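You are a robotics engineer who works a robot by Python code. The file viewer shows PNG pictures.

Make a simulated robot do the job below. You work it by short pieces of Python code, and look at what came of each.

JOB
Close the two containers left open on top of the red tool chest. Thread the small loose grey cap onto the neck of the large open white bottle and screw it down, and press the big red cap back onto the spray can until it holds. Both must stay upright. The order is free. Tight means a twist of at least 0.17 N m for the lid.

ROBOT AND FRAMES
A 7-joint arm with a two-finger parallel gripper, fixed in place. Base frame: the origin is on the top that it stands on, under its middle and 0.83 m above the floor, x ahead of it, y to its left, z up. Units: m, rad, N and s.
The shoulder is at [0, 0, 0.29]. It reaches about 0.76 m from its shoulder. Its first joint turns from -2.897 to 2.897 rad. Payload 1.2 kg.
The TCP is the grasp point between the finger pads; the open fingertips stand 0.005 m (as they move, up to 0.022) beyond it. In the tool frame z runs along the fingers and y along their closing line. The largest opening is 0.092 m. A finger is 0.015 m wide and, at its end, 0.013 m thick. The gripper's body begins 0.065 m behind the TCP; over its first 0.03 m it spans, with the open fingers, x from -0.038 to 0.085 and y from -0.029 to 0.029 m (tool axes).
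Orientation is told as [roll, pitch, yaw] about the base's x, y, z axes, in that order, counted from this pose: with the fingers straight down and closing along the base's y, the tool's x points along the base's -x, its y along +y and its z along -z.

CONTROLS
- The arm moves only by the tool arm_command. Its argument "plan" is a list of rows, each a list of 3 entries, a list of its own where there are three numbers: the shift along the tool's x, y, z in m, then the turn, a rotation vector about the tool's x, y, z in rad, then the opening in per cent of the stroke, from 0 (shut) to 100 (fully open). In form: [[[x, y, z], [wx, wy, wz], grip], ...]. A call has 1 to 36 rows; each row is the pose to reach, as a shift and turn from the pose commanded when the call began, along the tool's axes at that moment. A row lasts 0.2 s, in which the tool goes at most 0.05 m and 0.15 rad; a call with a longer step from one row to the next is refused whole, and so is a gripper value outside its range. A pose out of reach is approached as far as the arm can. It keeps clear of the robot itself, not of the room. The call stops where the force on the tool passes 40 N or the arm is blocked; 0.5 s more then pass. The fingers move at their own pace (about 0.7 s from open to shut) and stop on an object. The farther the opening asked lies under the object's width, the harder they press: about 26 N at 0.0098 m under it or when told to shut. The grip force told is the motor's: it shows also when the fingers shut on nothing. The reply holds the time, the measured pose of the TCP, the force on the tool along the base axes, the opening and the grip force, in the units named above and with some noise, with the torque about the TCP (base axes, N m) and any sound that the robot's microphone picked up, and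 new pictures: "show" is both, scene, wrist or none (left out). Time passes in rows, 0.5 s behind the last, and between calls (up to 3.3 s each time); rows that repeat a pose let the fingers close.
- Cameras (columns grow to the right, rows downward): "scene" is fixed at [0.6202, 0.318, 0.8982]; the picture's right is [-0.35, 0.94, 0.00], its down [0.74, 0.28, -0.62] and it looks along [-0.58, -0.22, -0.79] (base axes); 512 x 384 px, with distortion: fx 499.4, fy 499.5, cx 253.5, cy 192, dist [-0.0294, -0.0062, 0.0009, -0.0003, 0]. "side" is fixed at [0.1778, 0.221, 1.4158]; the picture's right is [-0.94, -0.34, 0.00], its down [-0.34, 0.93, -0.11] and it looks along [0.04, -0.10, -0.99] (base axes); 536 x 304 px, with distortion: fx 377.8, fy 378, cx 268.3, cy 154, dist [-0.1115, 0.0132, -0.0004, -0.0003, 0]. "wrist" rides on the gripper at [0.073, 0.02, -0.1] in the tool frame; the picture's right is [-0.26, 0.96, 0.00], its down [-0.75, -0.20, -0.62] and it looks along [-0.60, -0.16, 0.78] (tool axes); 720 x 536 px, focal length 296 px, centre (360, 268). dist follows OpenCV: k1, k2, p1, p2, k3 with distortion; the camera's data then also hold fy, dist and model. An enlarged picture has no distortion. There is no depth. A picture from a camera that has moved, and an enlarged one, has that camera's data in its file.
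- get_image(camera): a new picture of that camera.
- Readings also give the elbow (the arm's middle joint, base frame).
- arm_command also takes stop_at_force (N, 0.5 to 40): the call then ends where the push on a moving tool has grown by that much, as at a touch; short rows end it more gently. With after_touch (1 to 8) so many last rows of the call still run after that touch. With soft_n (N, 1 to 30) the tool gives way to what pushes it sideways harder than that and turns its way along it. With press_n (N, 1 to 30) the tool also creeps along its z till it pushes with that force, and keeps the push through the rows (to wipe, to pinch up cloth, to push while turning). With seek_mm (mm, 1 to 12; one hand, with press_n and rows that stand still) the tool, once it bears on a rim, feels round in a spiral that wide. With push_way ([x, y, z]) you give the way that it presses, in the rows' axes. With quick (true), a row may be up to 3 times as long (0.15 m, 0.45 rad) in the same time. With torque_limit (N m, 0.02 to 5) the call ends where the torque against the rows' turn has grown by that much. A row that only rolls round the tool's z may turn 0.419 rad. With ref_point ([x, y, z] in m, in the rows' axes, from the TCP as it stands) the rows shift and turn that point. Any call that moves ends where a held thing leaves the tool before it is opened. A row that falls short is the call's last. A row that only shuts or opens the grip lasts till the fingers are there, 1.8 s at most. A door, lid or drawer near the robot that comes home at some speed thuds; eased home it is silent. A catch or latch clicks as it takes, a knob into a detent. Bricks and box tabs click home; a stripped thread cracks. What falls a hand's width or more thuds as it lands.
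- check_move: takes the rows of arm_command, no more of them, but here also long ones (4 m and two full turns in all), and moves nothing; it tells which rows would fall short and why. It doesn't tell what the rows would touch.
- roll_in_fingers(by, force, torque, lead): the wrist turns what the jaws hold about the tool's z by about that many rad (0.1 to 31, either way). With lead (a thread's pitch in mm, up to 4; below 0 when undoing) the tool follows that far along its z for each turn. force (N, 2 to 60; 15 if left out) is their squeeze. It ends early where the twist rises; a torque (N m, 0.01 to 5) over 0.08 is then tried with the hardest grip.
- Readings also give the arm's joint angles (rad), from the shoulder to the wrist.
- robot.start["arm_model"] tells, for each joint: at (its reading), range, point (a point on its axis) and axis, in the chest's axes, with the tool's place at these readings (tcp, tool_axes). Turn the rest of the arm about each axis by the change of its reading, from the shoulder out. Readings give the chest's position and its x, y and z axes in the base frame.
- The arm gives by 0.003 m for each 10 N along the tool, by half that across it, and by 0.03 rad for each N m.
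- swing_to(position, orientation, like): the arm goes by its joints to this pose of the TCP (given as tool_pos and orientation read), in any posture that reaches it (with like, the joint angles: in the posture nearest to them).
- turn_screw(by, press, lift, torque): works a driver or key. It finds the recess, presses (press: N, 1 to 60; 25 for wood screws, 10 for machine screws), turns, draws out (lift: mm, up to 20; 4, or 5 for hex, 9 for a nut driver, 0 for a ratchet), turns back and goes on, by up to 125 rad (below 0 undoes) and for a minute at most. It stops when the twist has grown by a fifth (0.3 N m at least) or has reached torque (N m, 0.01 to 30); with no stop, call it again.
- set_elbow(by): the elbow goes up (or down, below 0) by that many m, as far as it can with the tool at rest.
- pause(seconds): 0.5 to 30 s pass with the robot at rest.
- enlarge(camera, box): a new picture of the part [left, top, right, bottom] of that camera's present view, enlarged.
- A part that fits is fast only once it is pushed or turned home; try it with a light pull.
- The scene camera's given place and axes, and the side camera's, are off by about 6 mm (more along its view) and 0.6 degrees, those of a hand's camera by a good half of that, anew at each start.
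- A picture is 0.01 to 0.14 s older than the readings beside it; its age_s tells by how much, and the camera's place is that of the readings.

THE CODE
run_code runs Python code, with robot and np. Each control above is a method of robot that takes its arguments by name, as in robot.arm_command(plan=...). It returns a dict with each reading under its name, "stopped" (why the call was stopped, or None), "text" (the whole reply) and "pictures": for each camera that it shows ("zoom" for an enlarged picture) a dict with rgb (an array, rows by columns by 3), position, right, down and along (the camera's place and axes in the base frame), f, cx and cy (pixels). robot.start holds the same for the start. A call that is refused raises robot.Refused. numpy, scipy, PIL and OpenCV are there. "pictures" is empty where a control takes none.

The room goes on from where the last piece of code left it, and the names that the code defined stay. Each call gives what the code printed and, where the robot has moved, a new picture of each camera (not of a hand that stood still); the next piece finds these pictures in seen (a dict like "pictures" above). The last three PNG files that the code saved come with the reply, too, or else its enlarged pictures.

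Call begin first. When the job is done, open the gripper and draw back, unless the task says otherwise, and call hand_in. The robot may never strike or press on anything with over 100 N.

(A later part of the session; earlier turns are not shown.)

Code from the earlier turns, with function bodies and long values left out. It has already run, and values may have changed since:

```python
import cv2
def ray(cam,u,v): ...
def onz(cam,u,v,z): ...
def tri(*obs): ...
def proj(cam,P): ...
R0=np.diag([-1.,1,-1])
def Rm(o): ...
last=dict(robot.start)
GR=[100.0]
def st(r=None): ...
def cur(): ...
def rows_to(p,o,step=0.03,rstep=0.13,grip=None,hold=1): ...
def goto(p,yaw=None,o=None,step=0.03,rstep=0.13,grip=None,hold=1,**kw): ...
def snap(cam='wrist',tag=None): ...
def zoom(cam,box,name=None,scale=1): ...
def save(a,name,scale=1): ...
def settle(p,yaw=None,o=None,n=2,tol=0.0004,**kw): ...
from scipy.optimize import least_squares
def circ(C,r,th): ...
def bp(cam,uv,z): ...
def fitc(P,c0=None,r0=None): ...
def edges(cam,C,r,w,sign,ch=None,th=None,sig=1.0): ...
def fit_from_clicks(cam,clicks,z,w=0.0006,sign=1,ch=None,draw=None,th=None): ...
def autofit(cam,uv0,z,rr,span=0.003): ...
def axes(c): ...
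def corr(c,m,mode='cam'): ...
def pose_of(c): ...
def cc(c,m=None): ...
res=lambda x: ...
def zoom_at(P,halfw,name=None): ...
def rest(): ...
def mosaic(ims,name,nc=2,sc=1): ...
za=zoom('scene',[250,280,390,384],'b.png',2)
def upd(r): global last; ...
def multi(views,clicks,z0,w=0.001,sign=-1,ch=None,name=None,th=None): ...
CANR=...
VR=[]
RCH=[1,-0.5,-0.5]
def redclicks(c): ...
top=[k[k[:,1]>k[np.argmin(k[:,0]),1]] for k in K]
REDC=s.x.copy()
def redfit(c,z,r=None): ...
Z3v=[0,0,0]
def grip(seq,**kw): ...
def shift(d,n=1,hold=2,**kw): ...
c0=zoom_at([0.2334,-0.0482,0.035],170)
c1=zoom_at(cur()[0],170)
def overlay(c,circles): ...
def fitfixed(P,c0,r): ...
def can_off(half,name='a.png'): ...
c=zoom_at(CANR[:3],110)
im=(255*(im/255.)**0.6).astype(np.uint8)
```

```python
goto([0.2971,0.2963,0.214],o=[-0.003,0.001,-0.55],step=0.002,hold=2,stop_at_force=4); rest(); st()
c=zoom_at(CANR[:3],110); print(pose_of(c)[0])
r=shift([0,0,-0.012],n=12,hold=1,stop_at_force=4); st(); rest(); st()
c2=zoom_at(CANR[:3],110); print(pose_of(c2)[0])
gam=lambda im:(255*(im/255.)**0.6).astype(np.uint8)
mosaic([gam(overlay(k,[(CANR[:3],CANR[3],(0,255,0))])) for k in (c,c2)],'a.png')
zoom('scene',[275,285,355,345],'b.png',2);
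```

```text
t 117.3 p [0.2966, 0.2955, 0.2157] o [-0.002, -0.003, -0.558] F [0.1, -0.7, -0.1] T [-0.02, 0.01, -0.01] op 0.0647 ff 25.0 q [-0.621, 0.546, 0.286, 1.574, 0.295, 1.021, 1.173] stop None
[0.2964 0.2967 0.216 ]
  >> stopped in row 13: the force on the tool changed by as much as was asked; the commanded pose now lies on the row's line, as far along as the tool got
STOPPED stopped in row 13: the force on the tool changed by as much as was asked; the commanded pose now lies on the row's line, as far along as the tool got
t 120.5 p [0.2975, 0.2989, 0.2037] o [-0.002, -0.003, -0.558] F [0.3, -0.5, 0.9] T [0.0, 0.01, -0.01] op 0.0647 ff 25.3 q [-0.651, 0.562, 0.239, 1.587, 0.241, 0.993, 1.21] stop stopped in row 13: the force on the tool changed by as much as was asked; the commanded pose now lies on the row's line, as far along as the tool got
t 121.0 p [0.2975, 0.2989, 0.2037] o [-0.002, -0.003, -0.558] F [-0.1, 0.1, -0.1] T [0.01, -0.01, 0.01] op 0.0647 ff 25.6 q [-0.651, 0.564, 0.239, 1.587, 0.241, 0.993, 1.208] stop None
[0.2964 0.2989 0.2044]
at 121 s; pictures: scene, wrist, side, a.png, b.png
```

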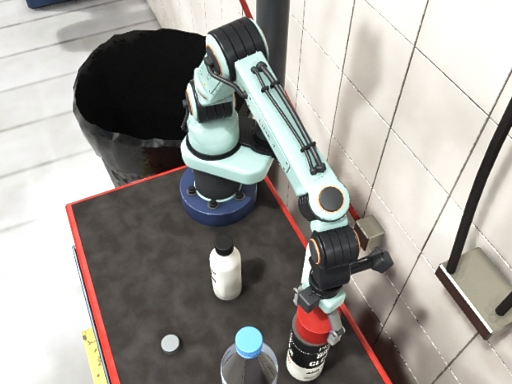

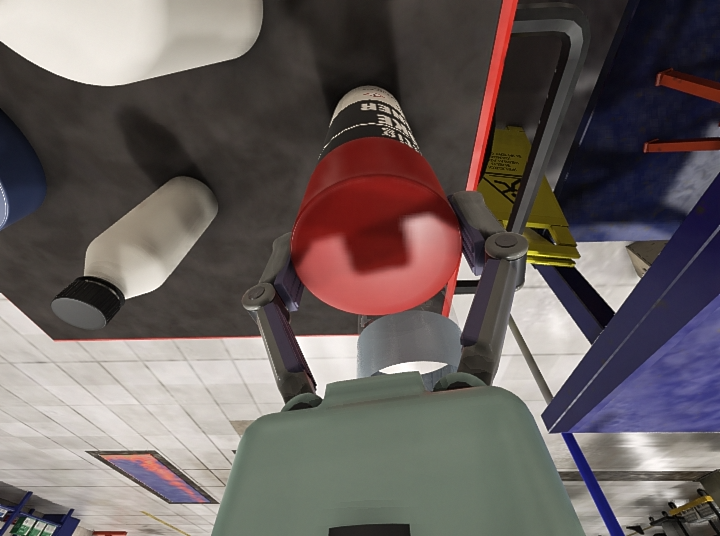

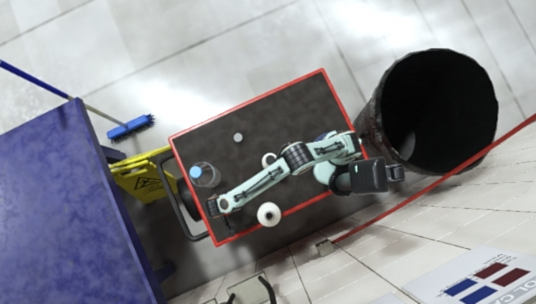

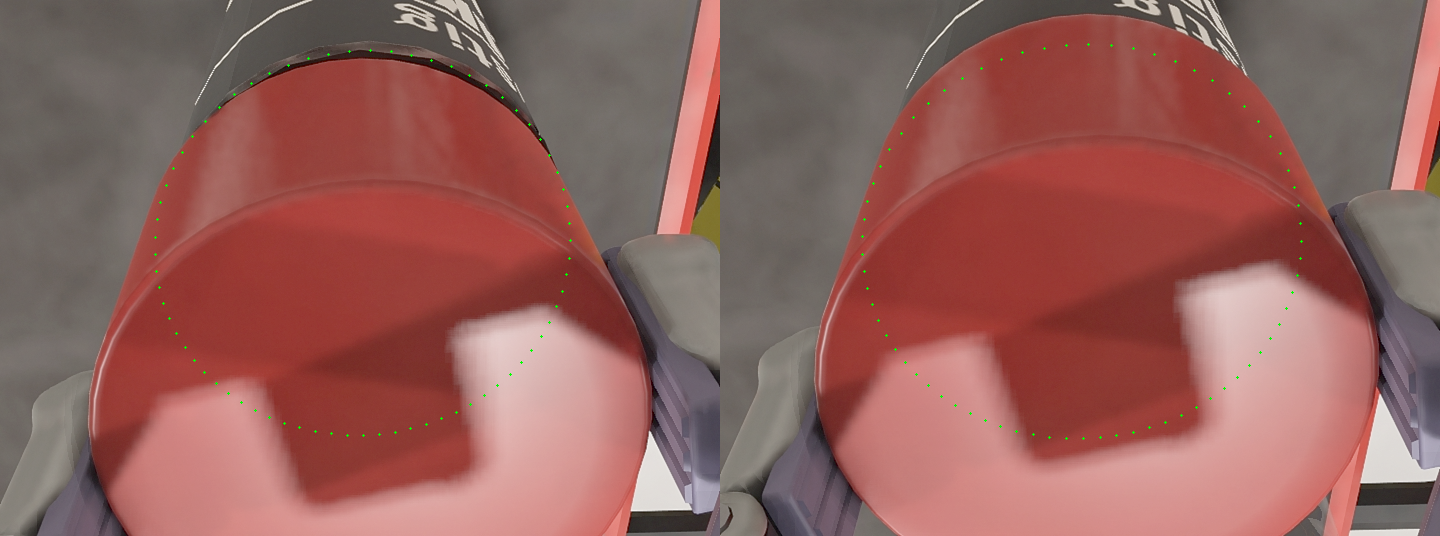

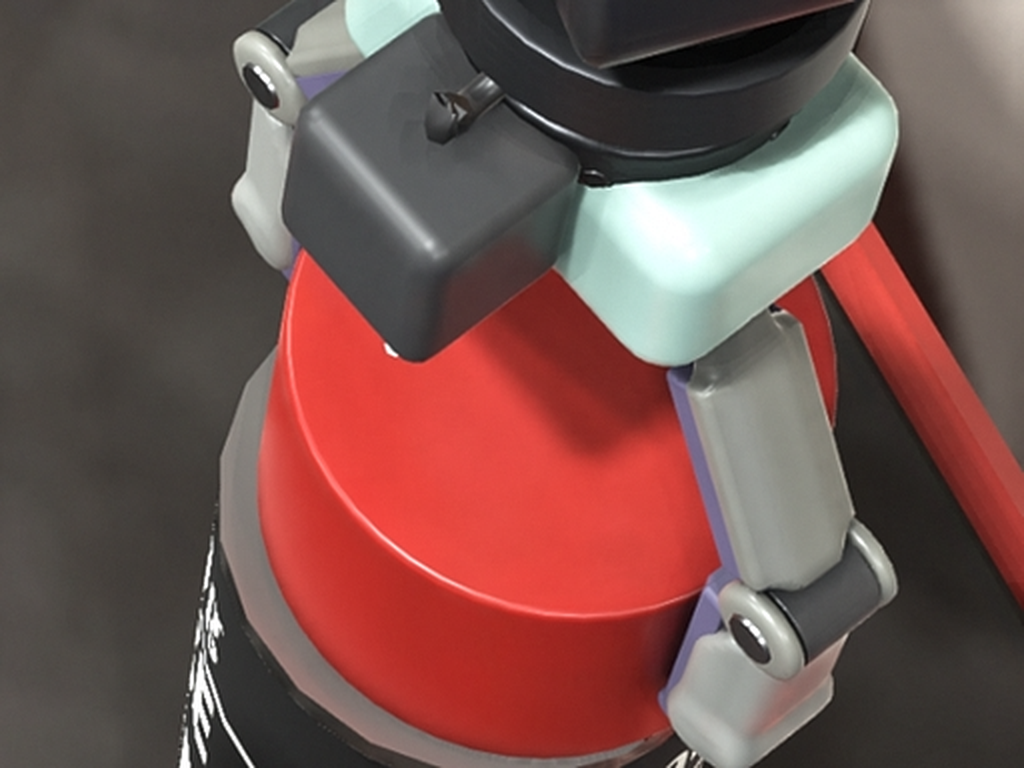

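```python
# cap bottom edge from the three table views
V=[cc(c) for c in VR]
E=[]
for v in V:
    a=np.arctan2(*(v['position']-REDC[:3])[[1,0]]); x=fitc(bp(v,top[V.index(v)] if False else top[len(E)],REDC[2]))[0]
    uv=edges(v,[x[0],x[1],0.0],0.0330,0.003,-1,RCH,a+np.linspace(-0.9,0.9,50)); E.append(uv)
    P=bp(v,uv,0.0); print('top r',x[2],'bottom r at z=0 about own centre',np.median(np.linalg.norm(P[:,:2]-x[:2],axis=1)),'free',fitc(P,x,x[2])[0]-[x[0],x[1],0])
# in-hand bottom edge
def toolcam(c):
    v=cc(c); d=dict(v); R,p=v['tR'],v['tp']; Rr=R0@R.T   # frame: TCP origin, z up, x = -tool x
    d['position']=Rr@(v['position']-p)
    for k in('right','down','along'): d[k]=Rr@v[k]
    return d
for nm,k in (('table',c0),('lifted',c1),('hover',c),('touch',c2)):
    t=toolcam(k); uv=edges(t,[0,0,-0.032],0.0335,0.004,-1,RCH,np.pi-0.19+np.linspace(-0.8,0.8,50)); P=bp(t,uv,-0.032)
    print(nm,np.round(1000*np.linalg.norm(P[::7,:2],axis=1),1),fitc(P,np.zeros(3),0.033)[0])
# scene camera: can rim, cap bottom and cap top
zb=zoom('scene',[275,285,355,345])
x,e,uv,im=fit_from_clicks(za,[(448/2,188/2),(306/2,305/2),(480/2,483/2),(619/2,352/2)],CANR[2],0.001,0); print('rim in scene',x,e)
dS=CANR[:2]-x[:2]
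a=np.arctan2(*(zb['position']-CANR[:3])[[1,0]])
uv=edges(zb,[*(CANR[:2]-dS),0.174],0.033,0.006,-1,RCH,a+np.linspace(-1.2,0.6,50))
for z in (0.172,0.1744,0.177,0.18): 
    y,f=fitc(bp(zb,uv,z)); print(z,'cap bottom - can mm',(y[:2]+dS-CANR[:2])*1000,'r',y[2],np.median(abs(f)),'fixed r',(fitfixed(bp(zb,uv,z),y,0.033)[0]+dS-CANR[:2])*1000)
im=zb['rgb'].copy()
for u,w in uv: cv2.circle(im,(int(u),int(w)),1,(0,0,255),-1)
for u,w in proj(zb,circ([x[0],x[1],CANR[2]],x[2],np.linspace(0,6.283,72))): cv2.circle(im,(int(u),int(w)),1,(0,255,0),-1)
save(im,'a.png',2)
```

```text
top r 0.03240602909676913 bottom r at z=0 about own centre 0.032549999999999926 free [-0.0004  0.0002  0.0321]
top r 0.03261002016192199 bottom r at z=0 about own centre 0.03299999999999996 free [-0.0006 -0.0006  0.0322]
top r 0.03257339424786901 bottom r at z=0 about own centre 0.03269999999999991 free [ 0.0002 -0.0006  0.0322]
table [33.4 33.8 34.  34.2 34.3 34.4 34.2 34. ] [-0.002  -0.      0.0323]
lifted [33.4 33.8 34.  34.2 34.3 34.4 34.3 34.1] [-0.0019 -0.0001  0.0325]
hover [33.4 33.7 34.  34.2 34.3 34.3 34.1 33.9] [-0.002   0.      0.0322]
touch [33.4 33.7 34.3 34.3 34.1] [-0.0019 -0.0001  0.0324]
rim in scene [0.2995 0.2942 0.0325] 0.00012538935826136854
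0.172 cap bottom - can mm [-4.0714  3.1193] r 0.03212600672598798 4.49817372035477e-05 fixed r [-4.7411  3.7152]
0.1744 cap bottom - can mm [-2.9983  3.1879] r 0.032020171419667225 4.485276810837352e-05 fixed r [-3.749   3.8556]
0.177 cap bottom - can mm [-1.8358  3.2623] r 0.031905509784860654 4.471290038659051e-05 fixed r [-2.6743  4.0078]
0.18 cap bottom - can mm [-0.4944  3.3482] r 0.03177320555539174 4.4550961508519477e-05 fixed r [-1.4342  4.1834]
at 121 s; pictures: a.png
```

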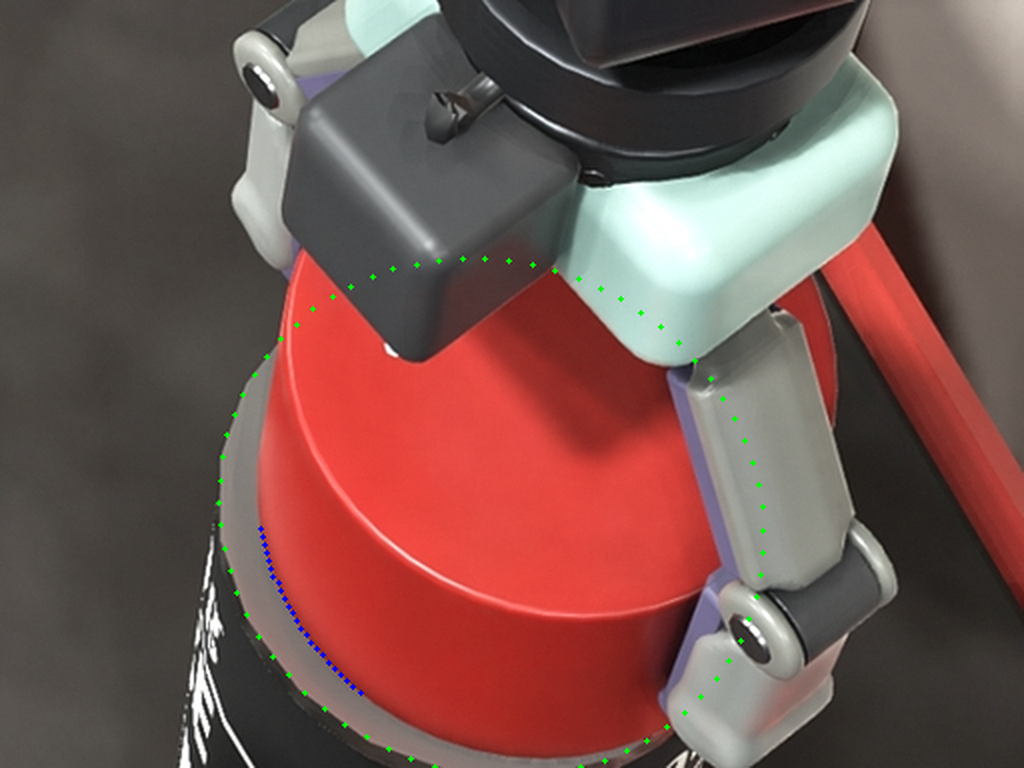

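```python
t=toolcam(c1)
g=t['rgb']; 
k=redclicks(c1); far=k[k[:,1]>300][::6]
near=edges(t,[0.0003,0,0.0071],0.033,0.0015,-1,[1,0,0],np.pi-0.19+np.linspace(-0.8,0.8,40))
bot=edges(t,[-0.002,0,-0.032],0.0325,0.002,-1,RCH,np.pi-0.19+np.linspace(-0.8,0.8,40))
def planedist(t,uv,C,n):
    x=(uv[:,0]-t['cx'])/t['f'];y=(uv[:,1]-t['cy'])/t['f']; d=x[:,None]*t['right']+y[:,None]*t['down']+t['along']; o=t['position']
    P=o+d*(((C-o)@n)/(d@n))[:,None]; return np.linalg.norm(P-C,axis=1)
for r in (0.0325,0.033):
  def f(x):
    n=np.array([x[3],x[4],1]);n/=np.linalg.norm(n); C=x[:3]
    return np.concatenate([planedist(t,np.vstack([far,near]),C,n)-r,planedist(t,bot,C-n*x[5],n)-r])
  s=least_squares(f,[0,0,0.008,0,0,0.04],x_scale=[1e-3]*3+[.02,.02,1e-3],loss='soft_l1',f_scale=0.0002); print(r,s.x,np.median(abs(s.fun)))
def cap_vs_can(z,name='a.png'):
    zb=zoom('scene',[275,285,355,345]); a=np.arctan2(*(zb['position']-CANR[:3])[[1,0]])
    uv=edges(zb,[*(CANR[:2]-dS),z],0.0325,0.006,-1,RCH,a+np.linspace(-1.25,0.55,70)); uv2=uv
    y,f=fitfixed(bp(zb,uv,z),CANR[:2]-dS,0.0322); off=(y+dS-CANR[:2]); print('z',z,'cap-can mm',off*1000,np.median(abs(f)),len(uv))
    im=zb['rgb'].copy()
    for u,w in uv: cv2.circle(im,(int(u),int(w)),1,(0,0,255),-1)
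    for u,w in proj(zb,circ([*(CANR[:2]-dS),CANR[2]],0.0325,np.linspace(0,6.283,72))): cv2.circle(im,(int(u),int(w)),1,(0,255,0),-1)
    save(im,name,2); return off
shift([0,0,0.003],n=2); st()
shift([0.002,-0.003,0],n=3); rest(); st()
cap_vs_can(0.179)
c=zoom_at(CANR[:3],110); print(pose_of(c)[0]); save(gam(overlay(c,[(CANR[:3],CANR[3],(0,255,0))])),'b.png')
```

```text
0.0325 [-0.0011  0.0001  0.0088 -0.0055  0.0123  0.045 ] 9.103795492326067e-05
0.033 [-0.0001 -0.0001  0.0074 -0.0055  0.0123  0.0457] 9.229582749075566e-05
t 121.9 p [0.2975, 0.2984, 0.2076] o [-0.002, -0.003, -0.558] F [-0.5, -0.1, -1.2] T [-0.01, -0.01, 0.0] op 0.0647 ff 25.3 q [-0.651, 0.559, 0.239, 1.581, 0.243, 1.004, 1.208] stop None
t 123.5 p [0.2988, 0.2941, 0.2097] o [-0.002, -0.003, -0.558] F [0.2, -0.1, 0.2] T [-0.01, 0.01, -0.02] op 0.0647 ff 25.1 q [-0.646, 0.555, 0.236, 1.583, 0.239, 1.004, 1.201] stop None
z 0.179 cap-can mm [-1.0754  0.5692] 1.7813936532294627e-05 39
[0.2991 0.2947 0.2093]
at 124 s; pictures: scene, wrist, side, a.png, b.png
```

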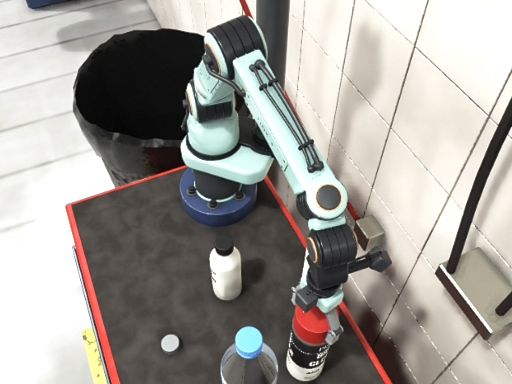

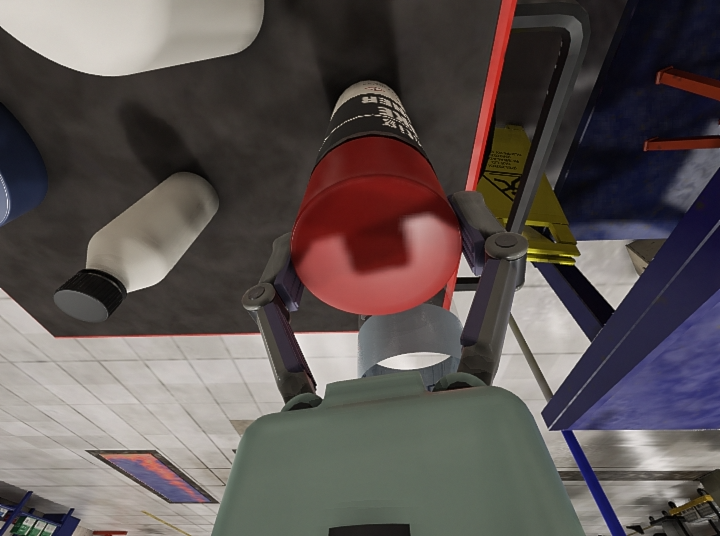

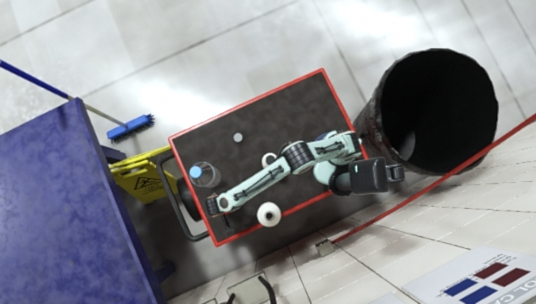

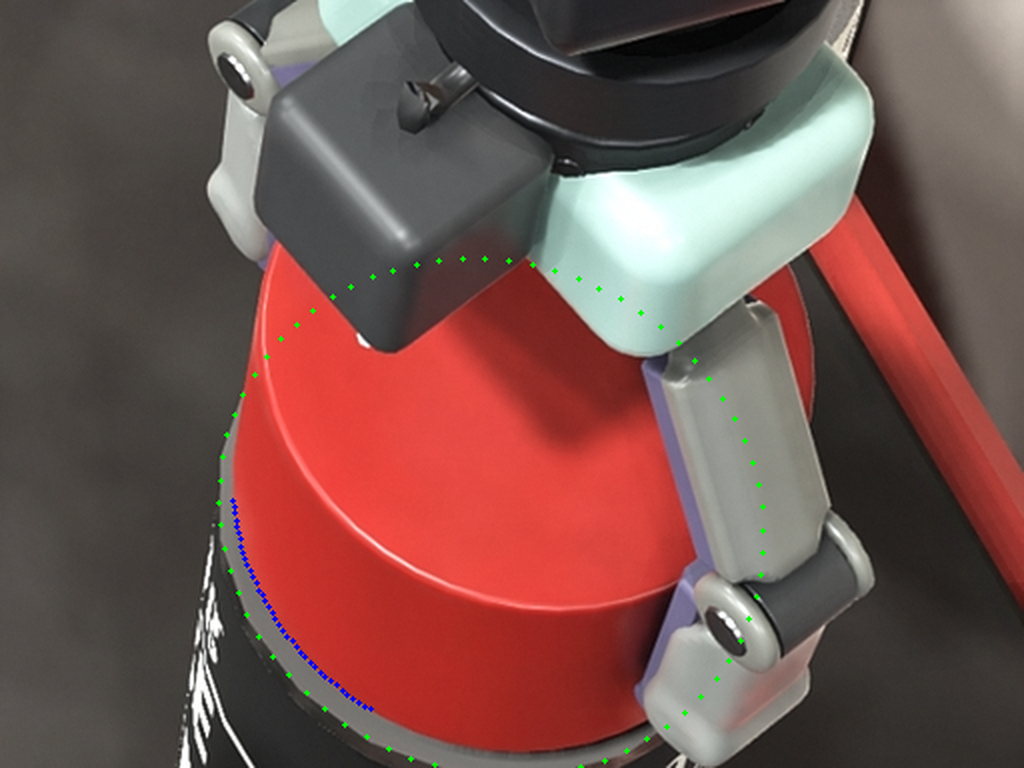

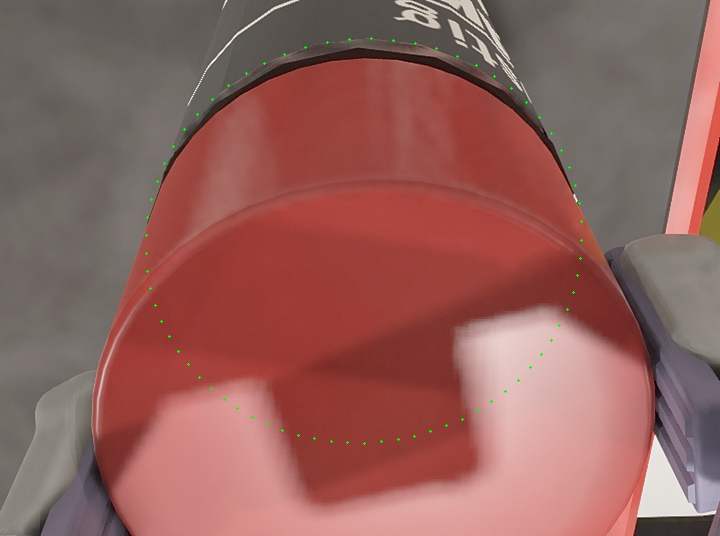

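```python
r=shift([0,0,-0.012],n=12,hold=1,stop_at_force=6); st(); rest(); st(); print(last.get('mean force'))
cap_vs_can(0.1744)
c=zoom_at(CANR[:3],110); print(pose_of(c)[0]); save(gam(c['rgb']),'b.png')
```

```text
>> stopped in row 8: the force on the tool changed by as much as was asked; the commanded pose now lies on the row's line, as far along as the tool got
STOPPED stopped in row 8: the force on the tool changed by as much as was asked; the commanded pose now lies on the row's line, as far along as the tool got
t 125.6 p [0.2974, 0.2961, 0.2048] o [0.001, -0.001, -0.559] F [-0.3, -1.5, -0.1] T [-0.01, 0.0, 0.01] op 0.0647 ff 25.5 q [-0.639, 0.559, 0.241, 1.595, 0.234, 0.986, 1.206] stop stopped in row 8: the force on the tool changed by as much as was asked; the commanded pose now lies on the row's line, as far along as the tool got
t 126.1 p [0.2974, 0.2961, 0.2048] o [0.001, -0.001, -0.559] F [1.0, -0.3, 0.3] T [0.01, 0.01, 0.0] op 0.0647 ff 25.6 q [-0.639, 0.559, 0.241, 1.595, 0.234, 0.986, 1.206] stop None
[0.06, -0.23, 0.11]
z 0.1744 cap-can mm [-1.663   0.6555] 3.473160985046145e-05 36
[0.2976 0.2961 0.2045]
at 126 s; pictures: scene, wrist, side, a.png, b.png
```

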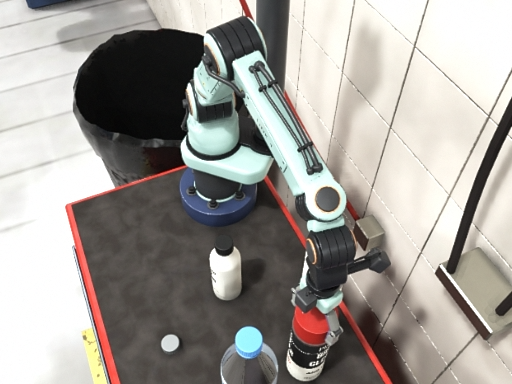

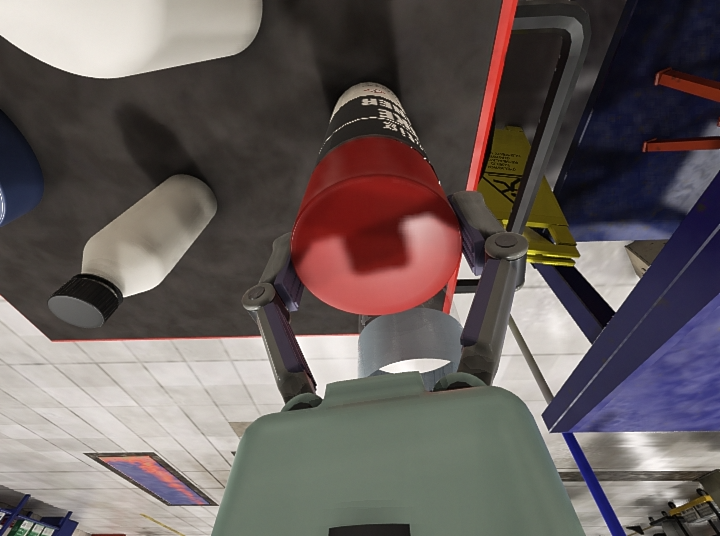

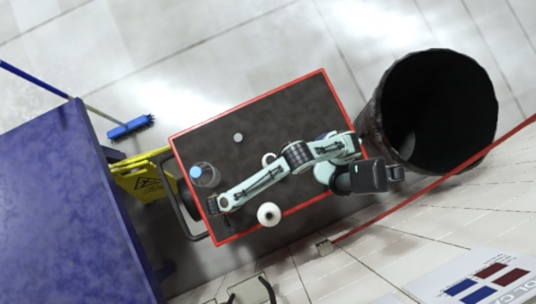

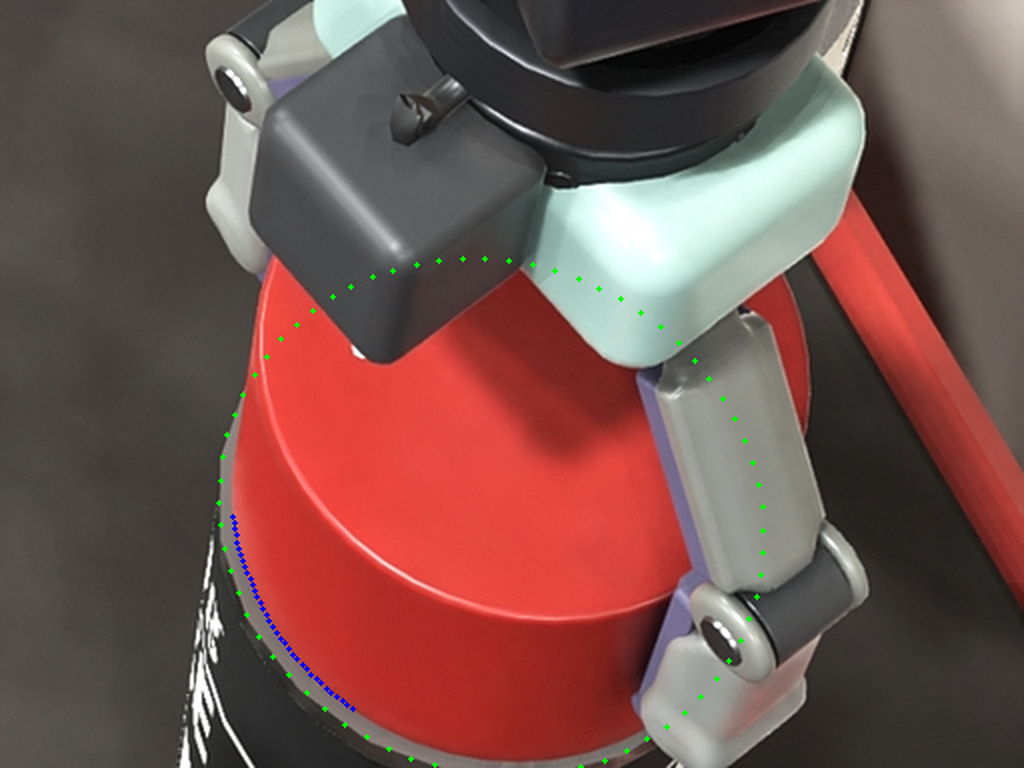

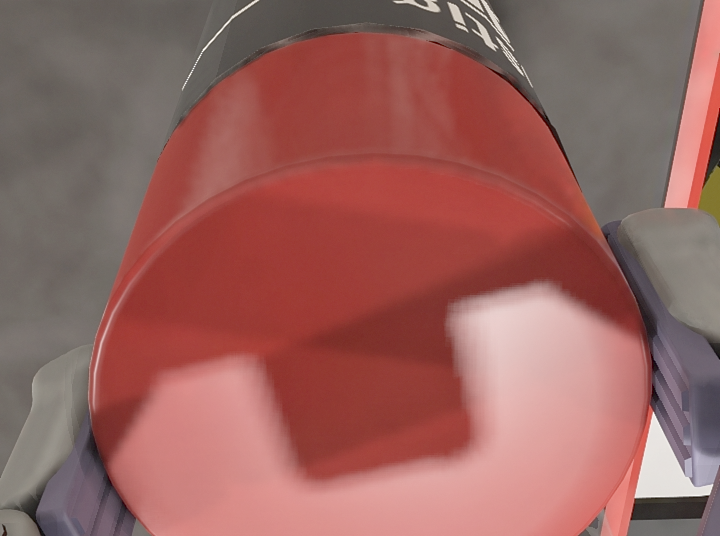

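```python
still=lambda n:[[Z3v,Z3v,GR[0]]]*n
upd(robot.arm_command(plan=still(8),press_n=12)); st(); print(last.get('mean force'))
if abs(last['ft_force'][0])<6 and abs(last['ft_force'][1])<6:
    upd(robot.arm_command(plan=still(12),press_n=28)); st(); print(last.get('mean force'))
cap_vs_can(0.1744)
c=zoom_at(CANR[:3],110); print(pose_of(c)[0]); save(gam(c['rgb']),'b.png')
```

```text
>> heard: snap
t 127.8 p [0.2977, 0.2961, 0.2048] o [0.004, -0.003, -0.558] F [-2.0, 0.2, 9.5] T [0.02, 0.05, -0.06] op 0.0647 ff 25.6 q [-0.637, 0.559, 0.243, 1.595, 0.234, 0.986, 1.206] stop None
[-1.23, -1.05, 11.62]
t 130.7 p [0.2986, 0.2955, 0.19] o [0.007, -0.005, -0.561] F [-0.5, -1.8, 20.0] T [-0.08, 0.01, -0.08] op 0.0642 ff 25.3 q [-0.635, 0.581, 0.246, 1.62, 0.234, 0.934, 1.213] stop None
[-0.88, -1.96, 19.56]
z 0.1744 cap-can mm [-1.0561  0.7191] 6.125840872176977e-05 36
[0.2982 0.2958 0.1894]
at 131 s; pictures: scene, wrist, side, a.png, b.png
```

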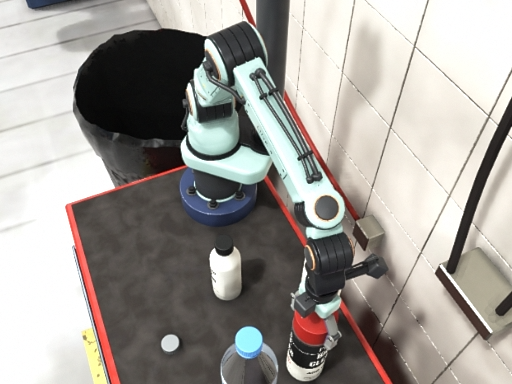

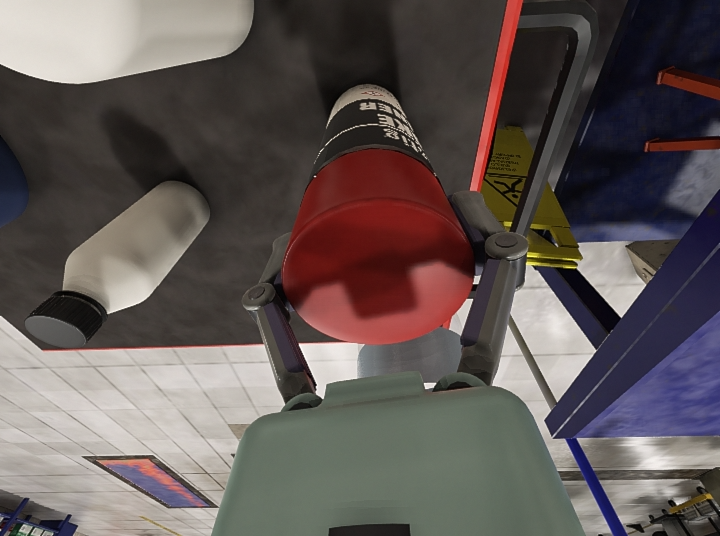

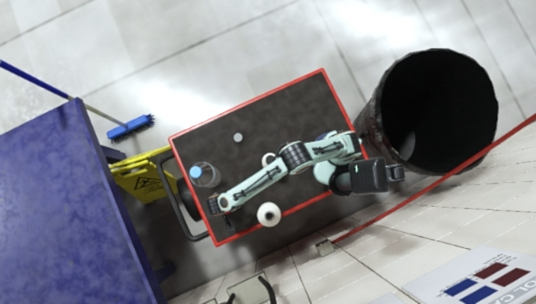

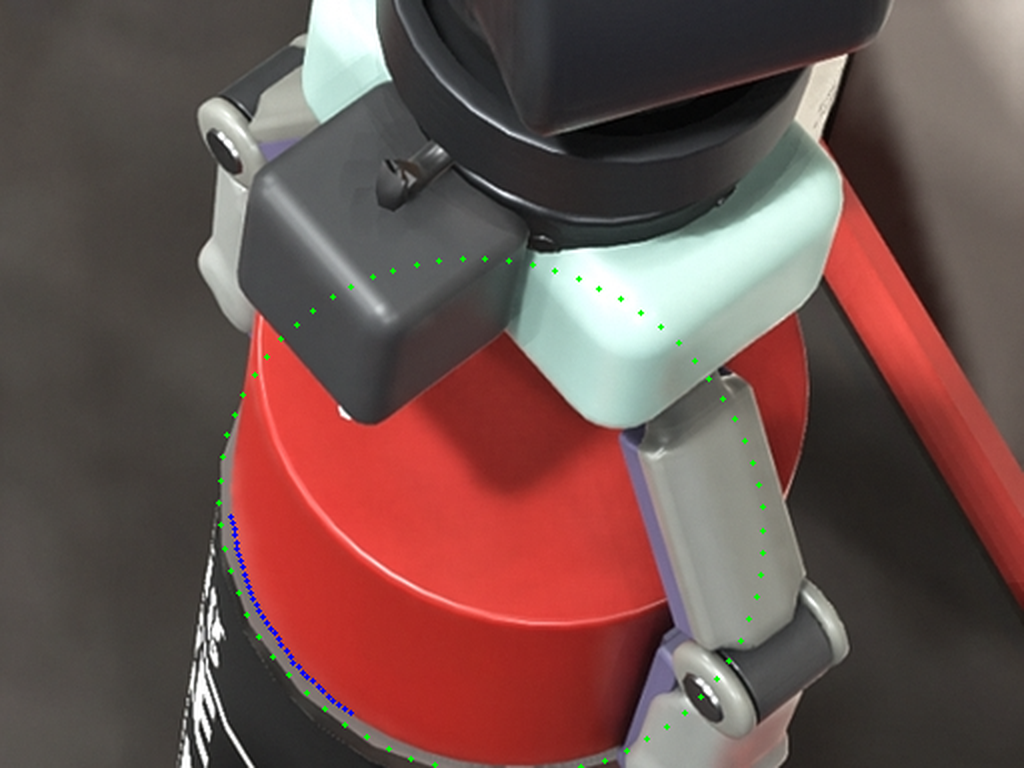

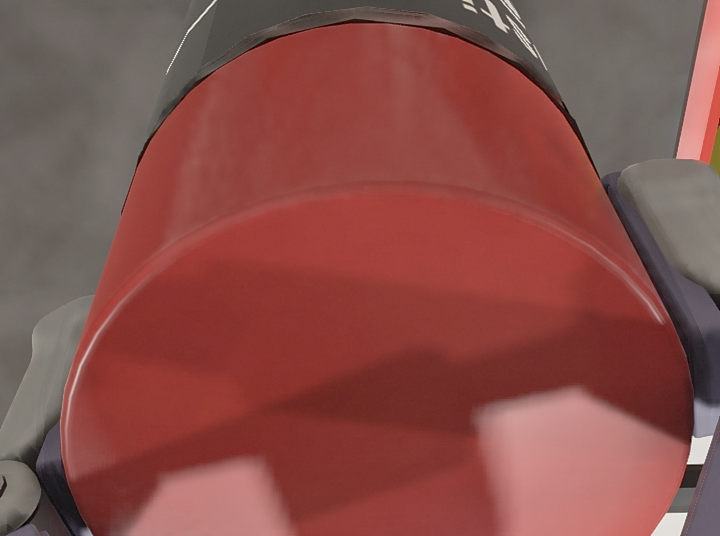

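```python
upd(robot.pause(seconds=1)); st(); print(last.get('mean force'))
for i in range(8):
    shift([0,0,0.002],n=1,hold=1); upd(robot.pause(seconds=1)); print(last['tool_pos'],last['mean force'])
    if last['mean force'][2]<-1.5: break
zoom('scene',[265,285,385,384],'a.png',2);
```

```text
t 131.7 p [0.2986, 0.2955, 0.1897] o [0.007, -0.005, -0.561] F [-1.1, -1.6, 18.9] T [-0.06, 0.06, -0.01] op 0.0642 ff 24.6 q [-0.635, 0.583, 0.246, 1.62, 0.234, 0.932, 1.213] stop None
[-0.56, -1.7, 19.86]
[0.2985, 0.2955, 0.1897] [-0.35, -1.52, 16.93]
[0.2985, 0.2955, 0.1897] [0.32, -1.03, 11.97]
[0.2997, 0.2951, 0.19] [-0.35, -1.98, 8.37]
[0.2997, 0.2949, 0.1901] [0.96, -0.36, 4.73]
[0.2971, 0.2943, 0.1897] [0.92, 0.21, 0.13]
[0.2974, 0.2941, 0.1903] [-0.21, -0.02, -3.75]
at 141 s; pictures: scene, wrist, side, a.png
```

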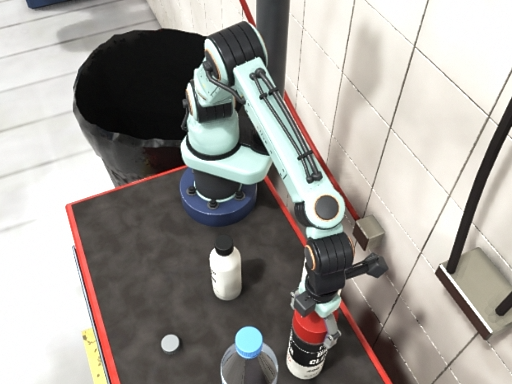

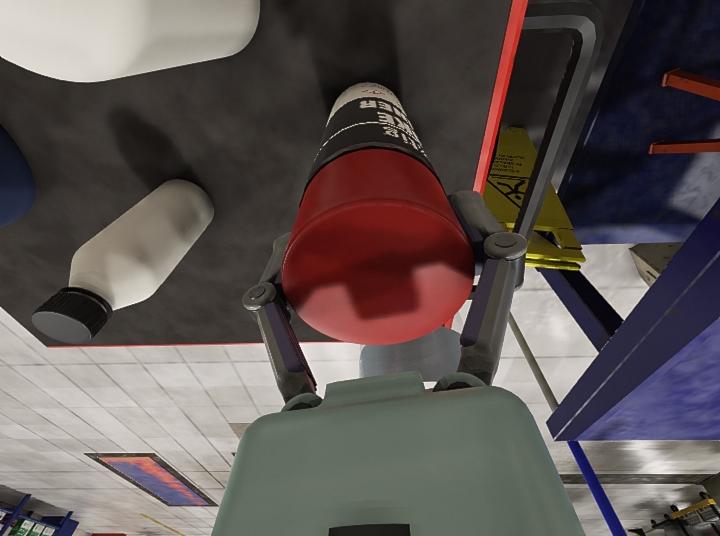

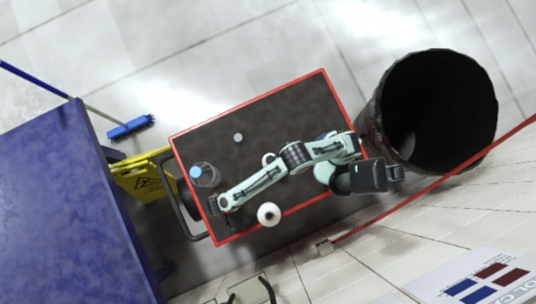

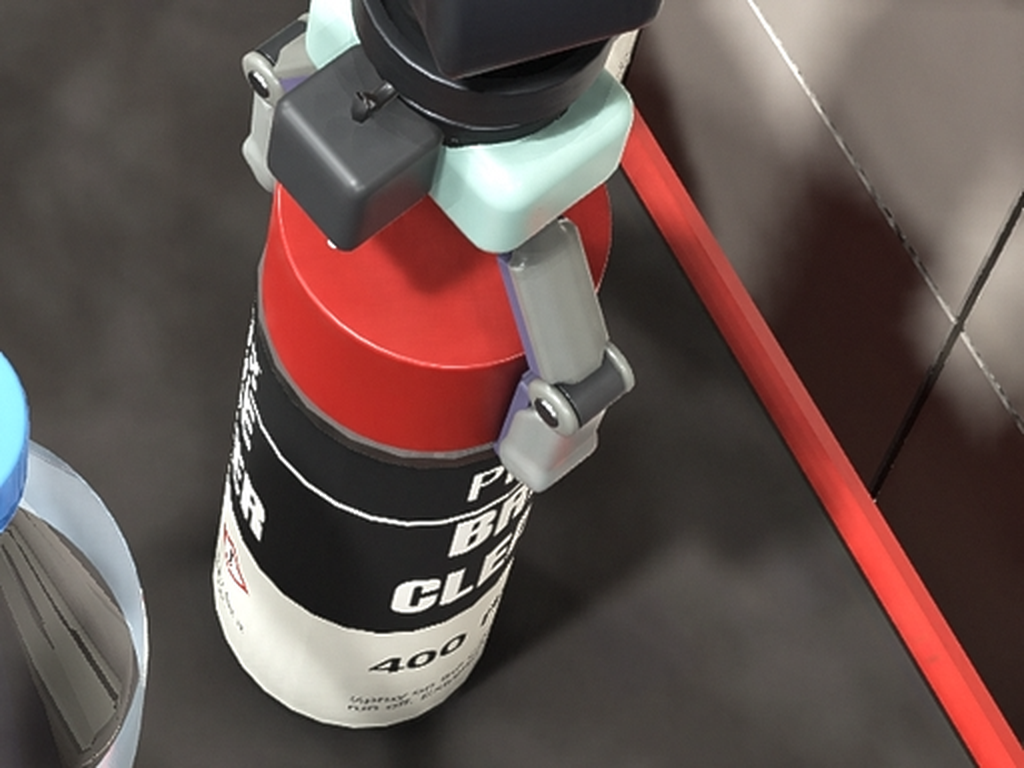

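```python
shift([0,0,-0.0025],n=2,hold=1); upd(robot.pause(seconds=1)); print(last['tool_pos'],last['mean force'])
grip([60,66,72,78,86,94,100,100]); st()
shift([0,0,0.06],n=8,hold=0,stop_at_force=5); st()
goto([0.297,0.297,0.34],-0.55,hold=2); rest(); st()
zoom('scene',[265,285,385,384],'a.png',2);
c=zoom_at([0.297,0.297,0.2],90,'b.png')
```

```text
[0.2984, 0.2941, 0.1911] [-1.7, -0.8, 1.86]
t 144.8 p [0.2985, 0.2941, 0.1908] o [-0.004, 0.0, -0.559] F [-0.5, 0.6, 0.4] T [0.01, -0.01, -0.02] op 0.0914 ff 0.0 q [-0.635, 0.585, 0.244, 1.611, 0.232, 0.949, 1.208] stop None
t 147.7 p [0.2988, 0.2935, 0.2492] o [-0.004, 0.0, -0.559] F [-0.4, -0.2, -0.5] T [-0.01, 0.0, 0.02] op 0.0914 ff 0.0 q [-0.648, 0.497, 0.23, 1.513, 0.258, 1.133, 1.175] stop None
t 149.5 p [0.2963, 0.2999, 0.3397] o [0.004, -0.005, -0.547] F [0.2, -0.9, 0.4] T [-0.01, 0.01, 0.03] op 0.0914 ff 0.1 q [-0.777, 0.442, 0.089, 1.251, 0.325, 1.438, 1.084] stop None
at 149 s; pictures: scene, wrist, side, a.png, b.png
```

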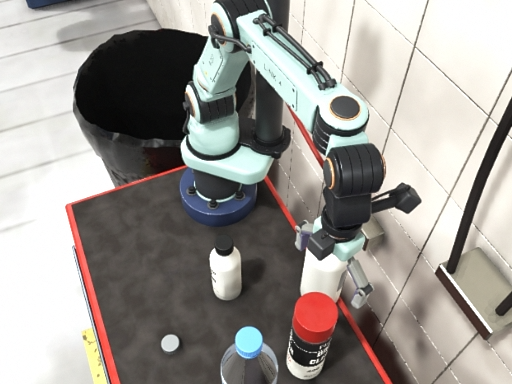

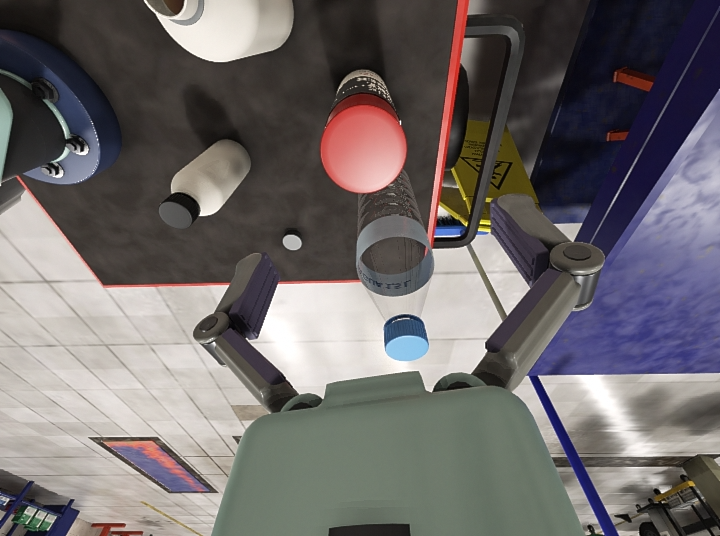

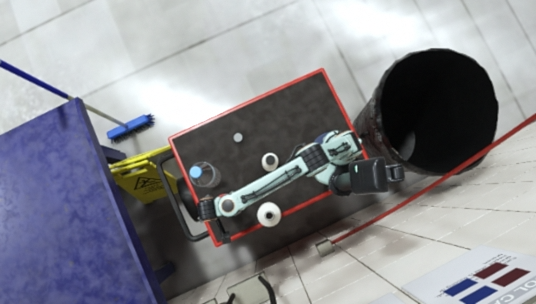

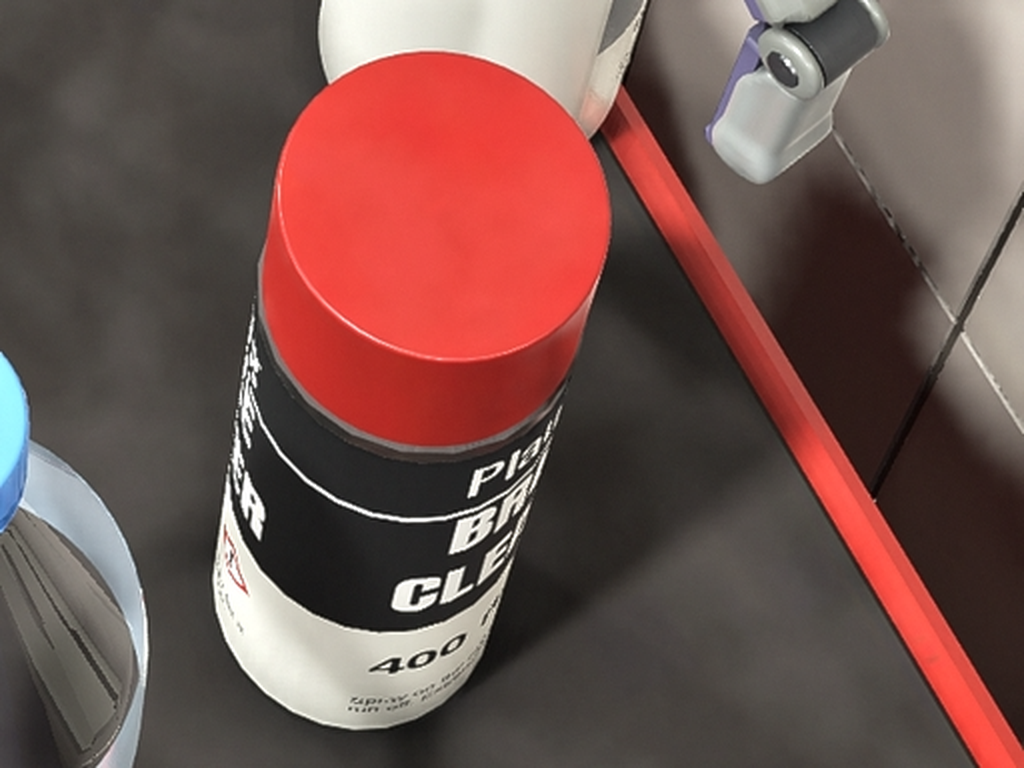

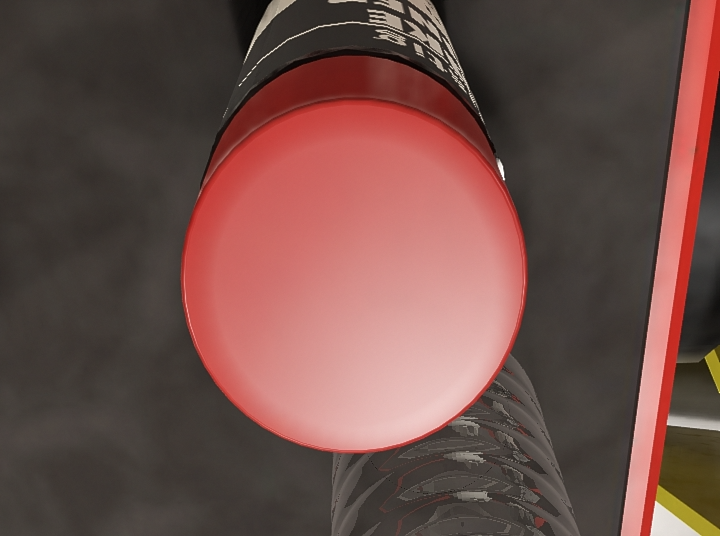

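```python
goto([0.27,0.15,0.345],0.3,hold=0)
goto([0.35,0.059,0.33],0.8,hold=0)
GREY=np.array([0.35,0.059,0.016]); VG=[]
for p,y in [([0.35,0.059,0.10],0.8),([0.35,0.059,0.07],2.6),([0.35,0.059,0.06],1.6)]:
    goto(p,y,hold=2,step=0.02); rest(); st()
    if last['stopped']: break
    VG.append(zoom_at(GREY,60))
mosaic([c['rgb'] for c in VG],'a.png')
```

```text
t 156.6 p [0.349, 0.0582, 0.0978] o [-0.002, 0.0, 0.794] F [0.6, -0.2, 0.7] T [0.01, -0.03, -0.04] op 0.0914 ff 0.1 q [-0.37, 0.627, -0.288, 1.995, -0.192, 0.532, -0.56] stop None
t 160.5 p [0.3485, 0.0605, 0.0717] o [0.001, -0.001, 2.602] F [1.2, -0.1, 0.3] T [0.0, -0.03, 0.01] op 0.0914 ff 0.1 q [-0.497, 0.737, -0.468, 1.988, -0.342, 0.452, -2.309] stop None
t 163.1 p [0.3491, 0.0601, 0.0597] o [0.002, 0.001, 1.602] F [-0.2, -0.2, 0.5] T [-0.02, 0.0, 0.02] op 0.0914 ff 0.1 q [-0.414, 0.754, -0.354, 1.979, -0.265, 0.428, -1.34] stop None
at 163 s; pictures: scene, wrist, side, a.png
```

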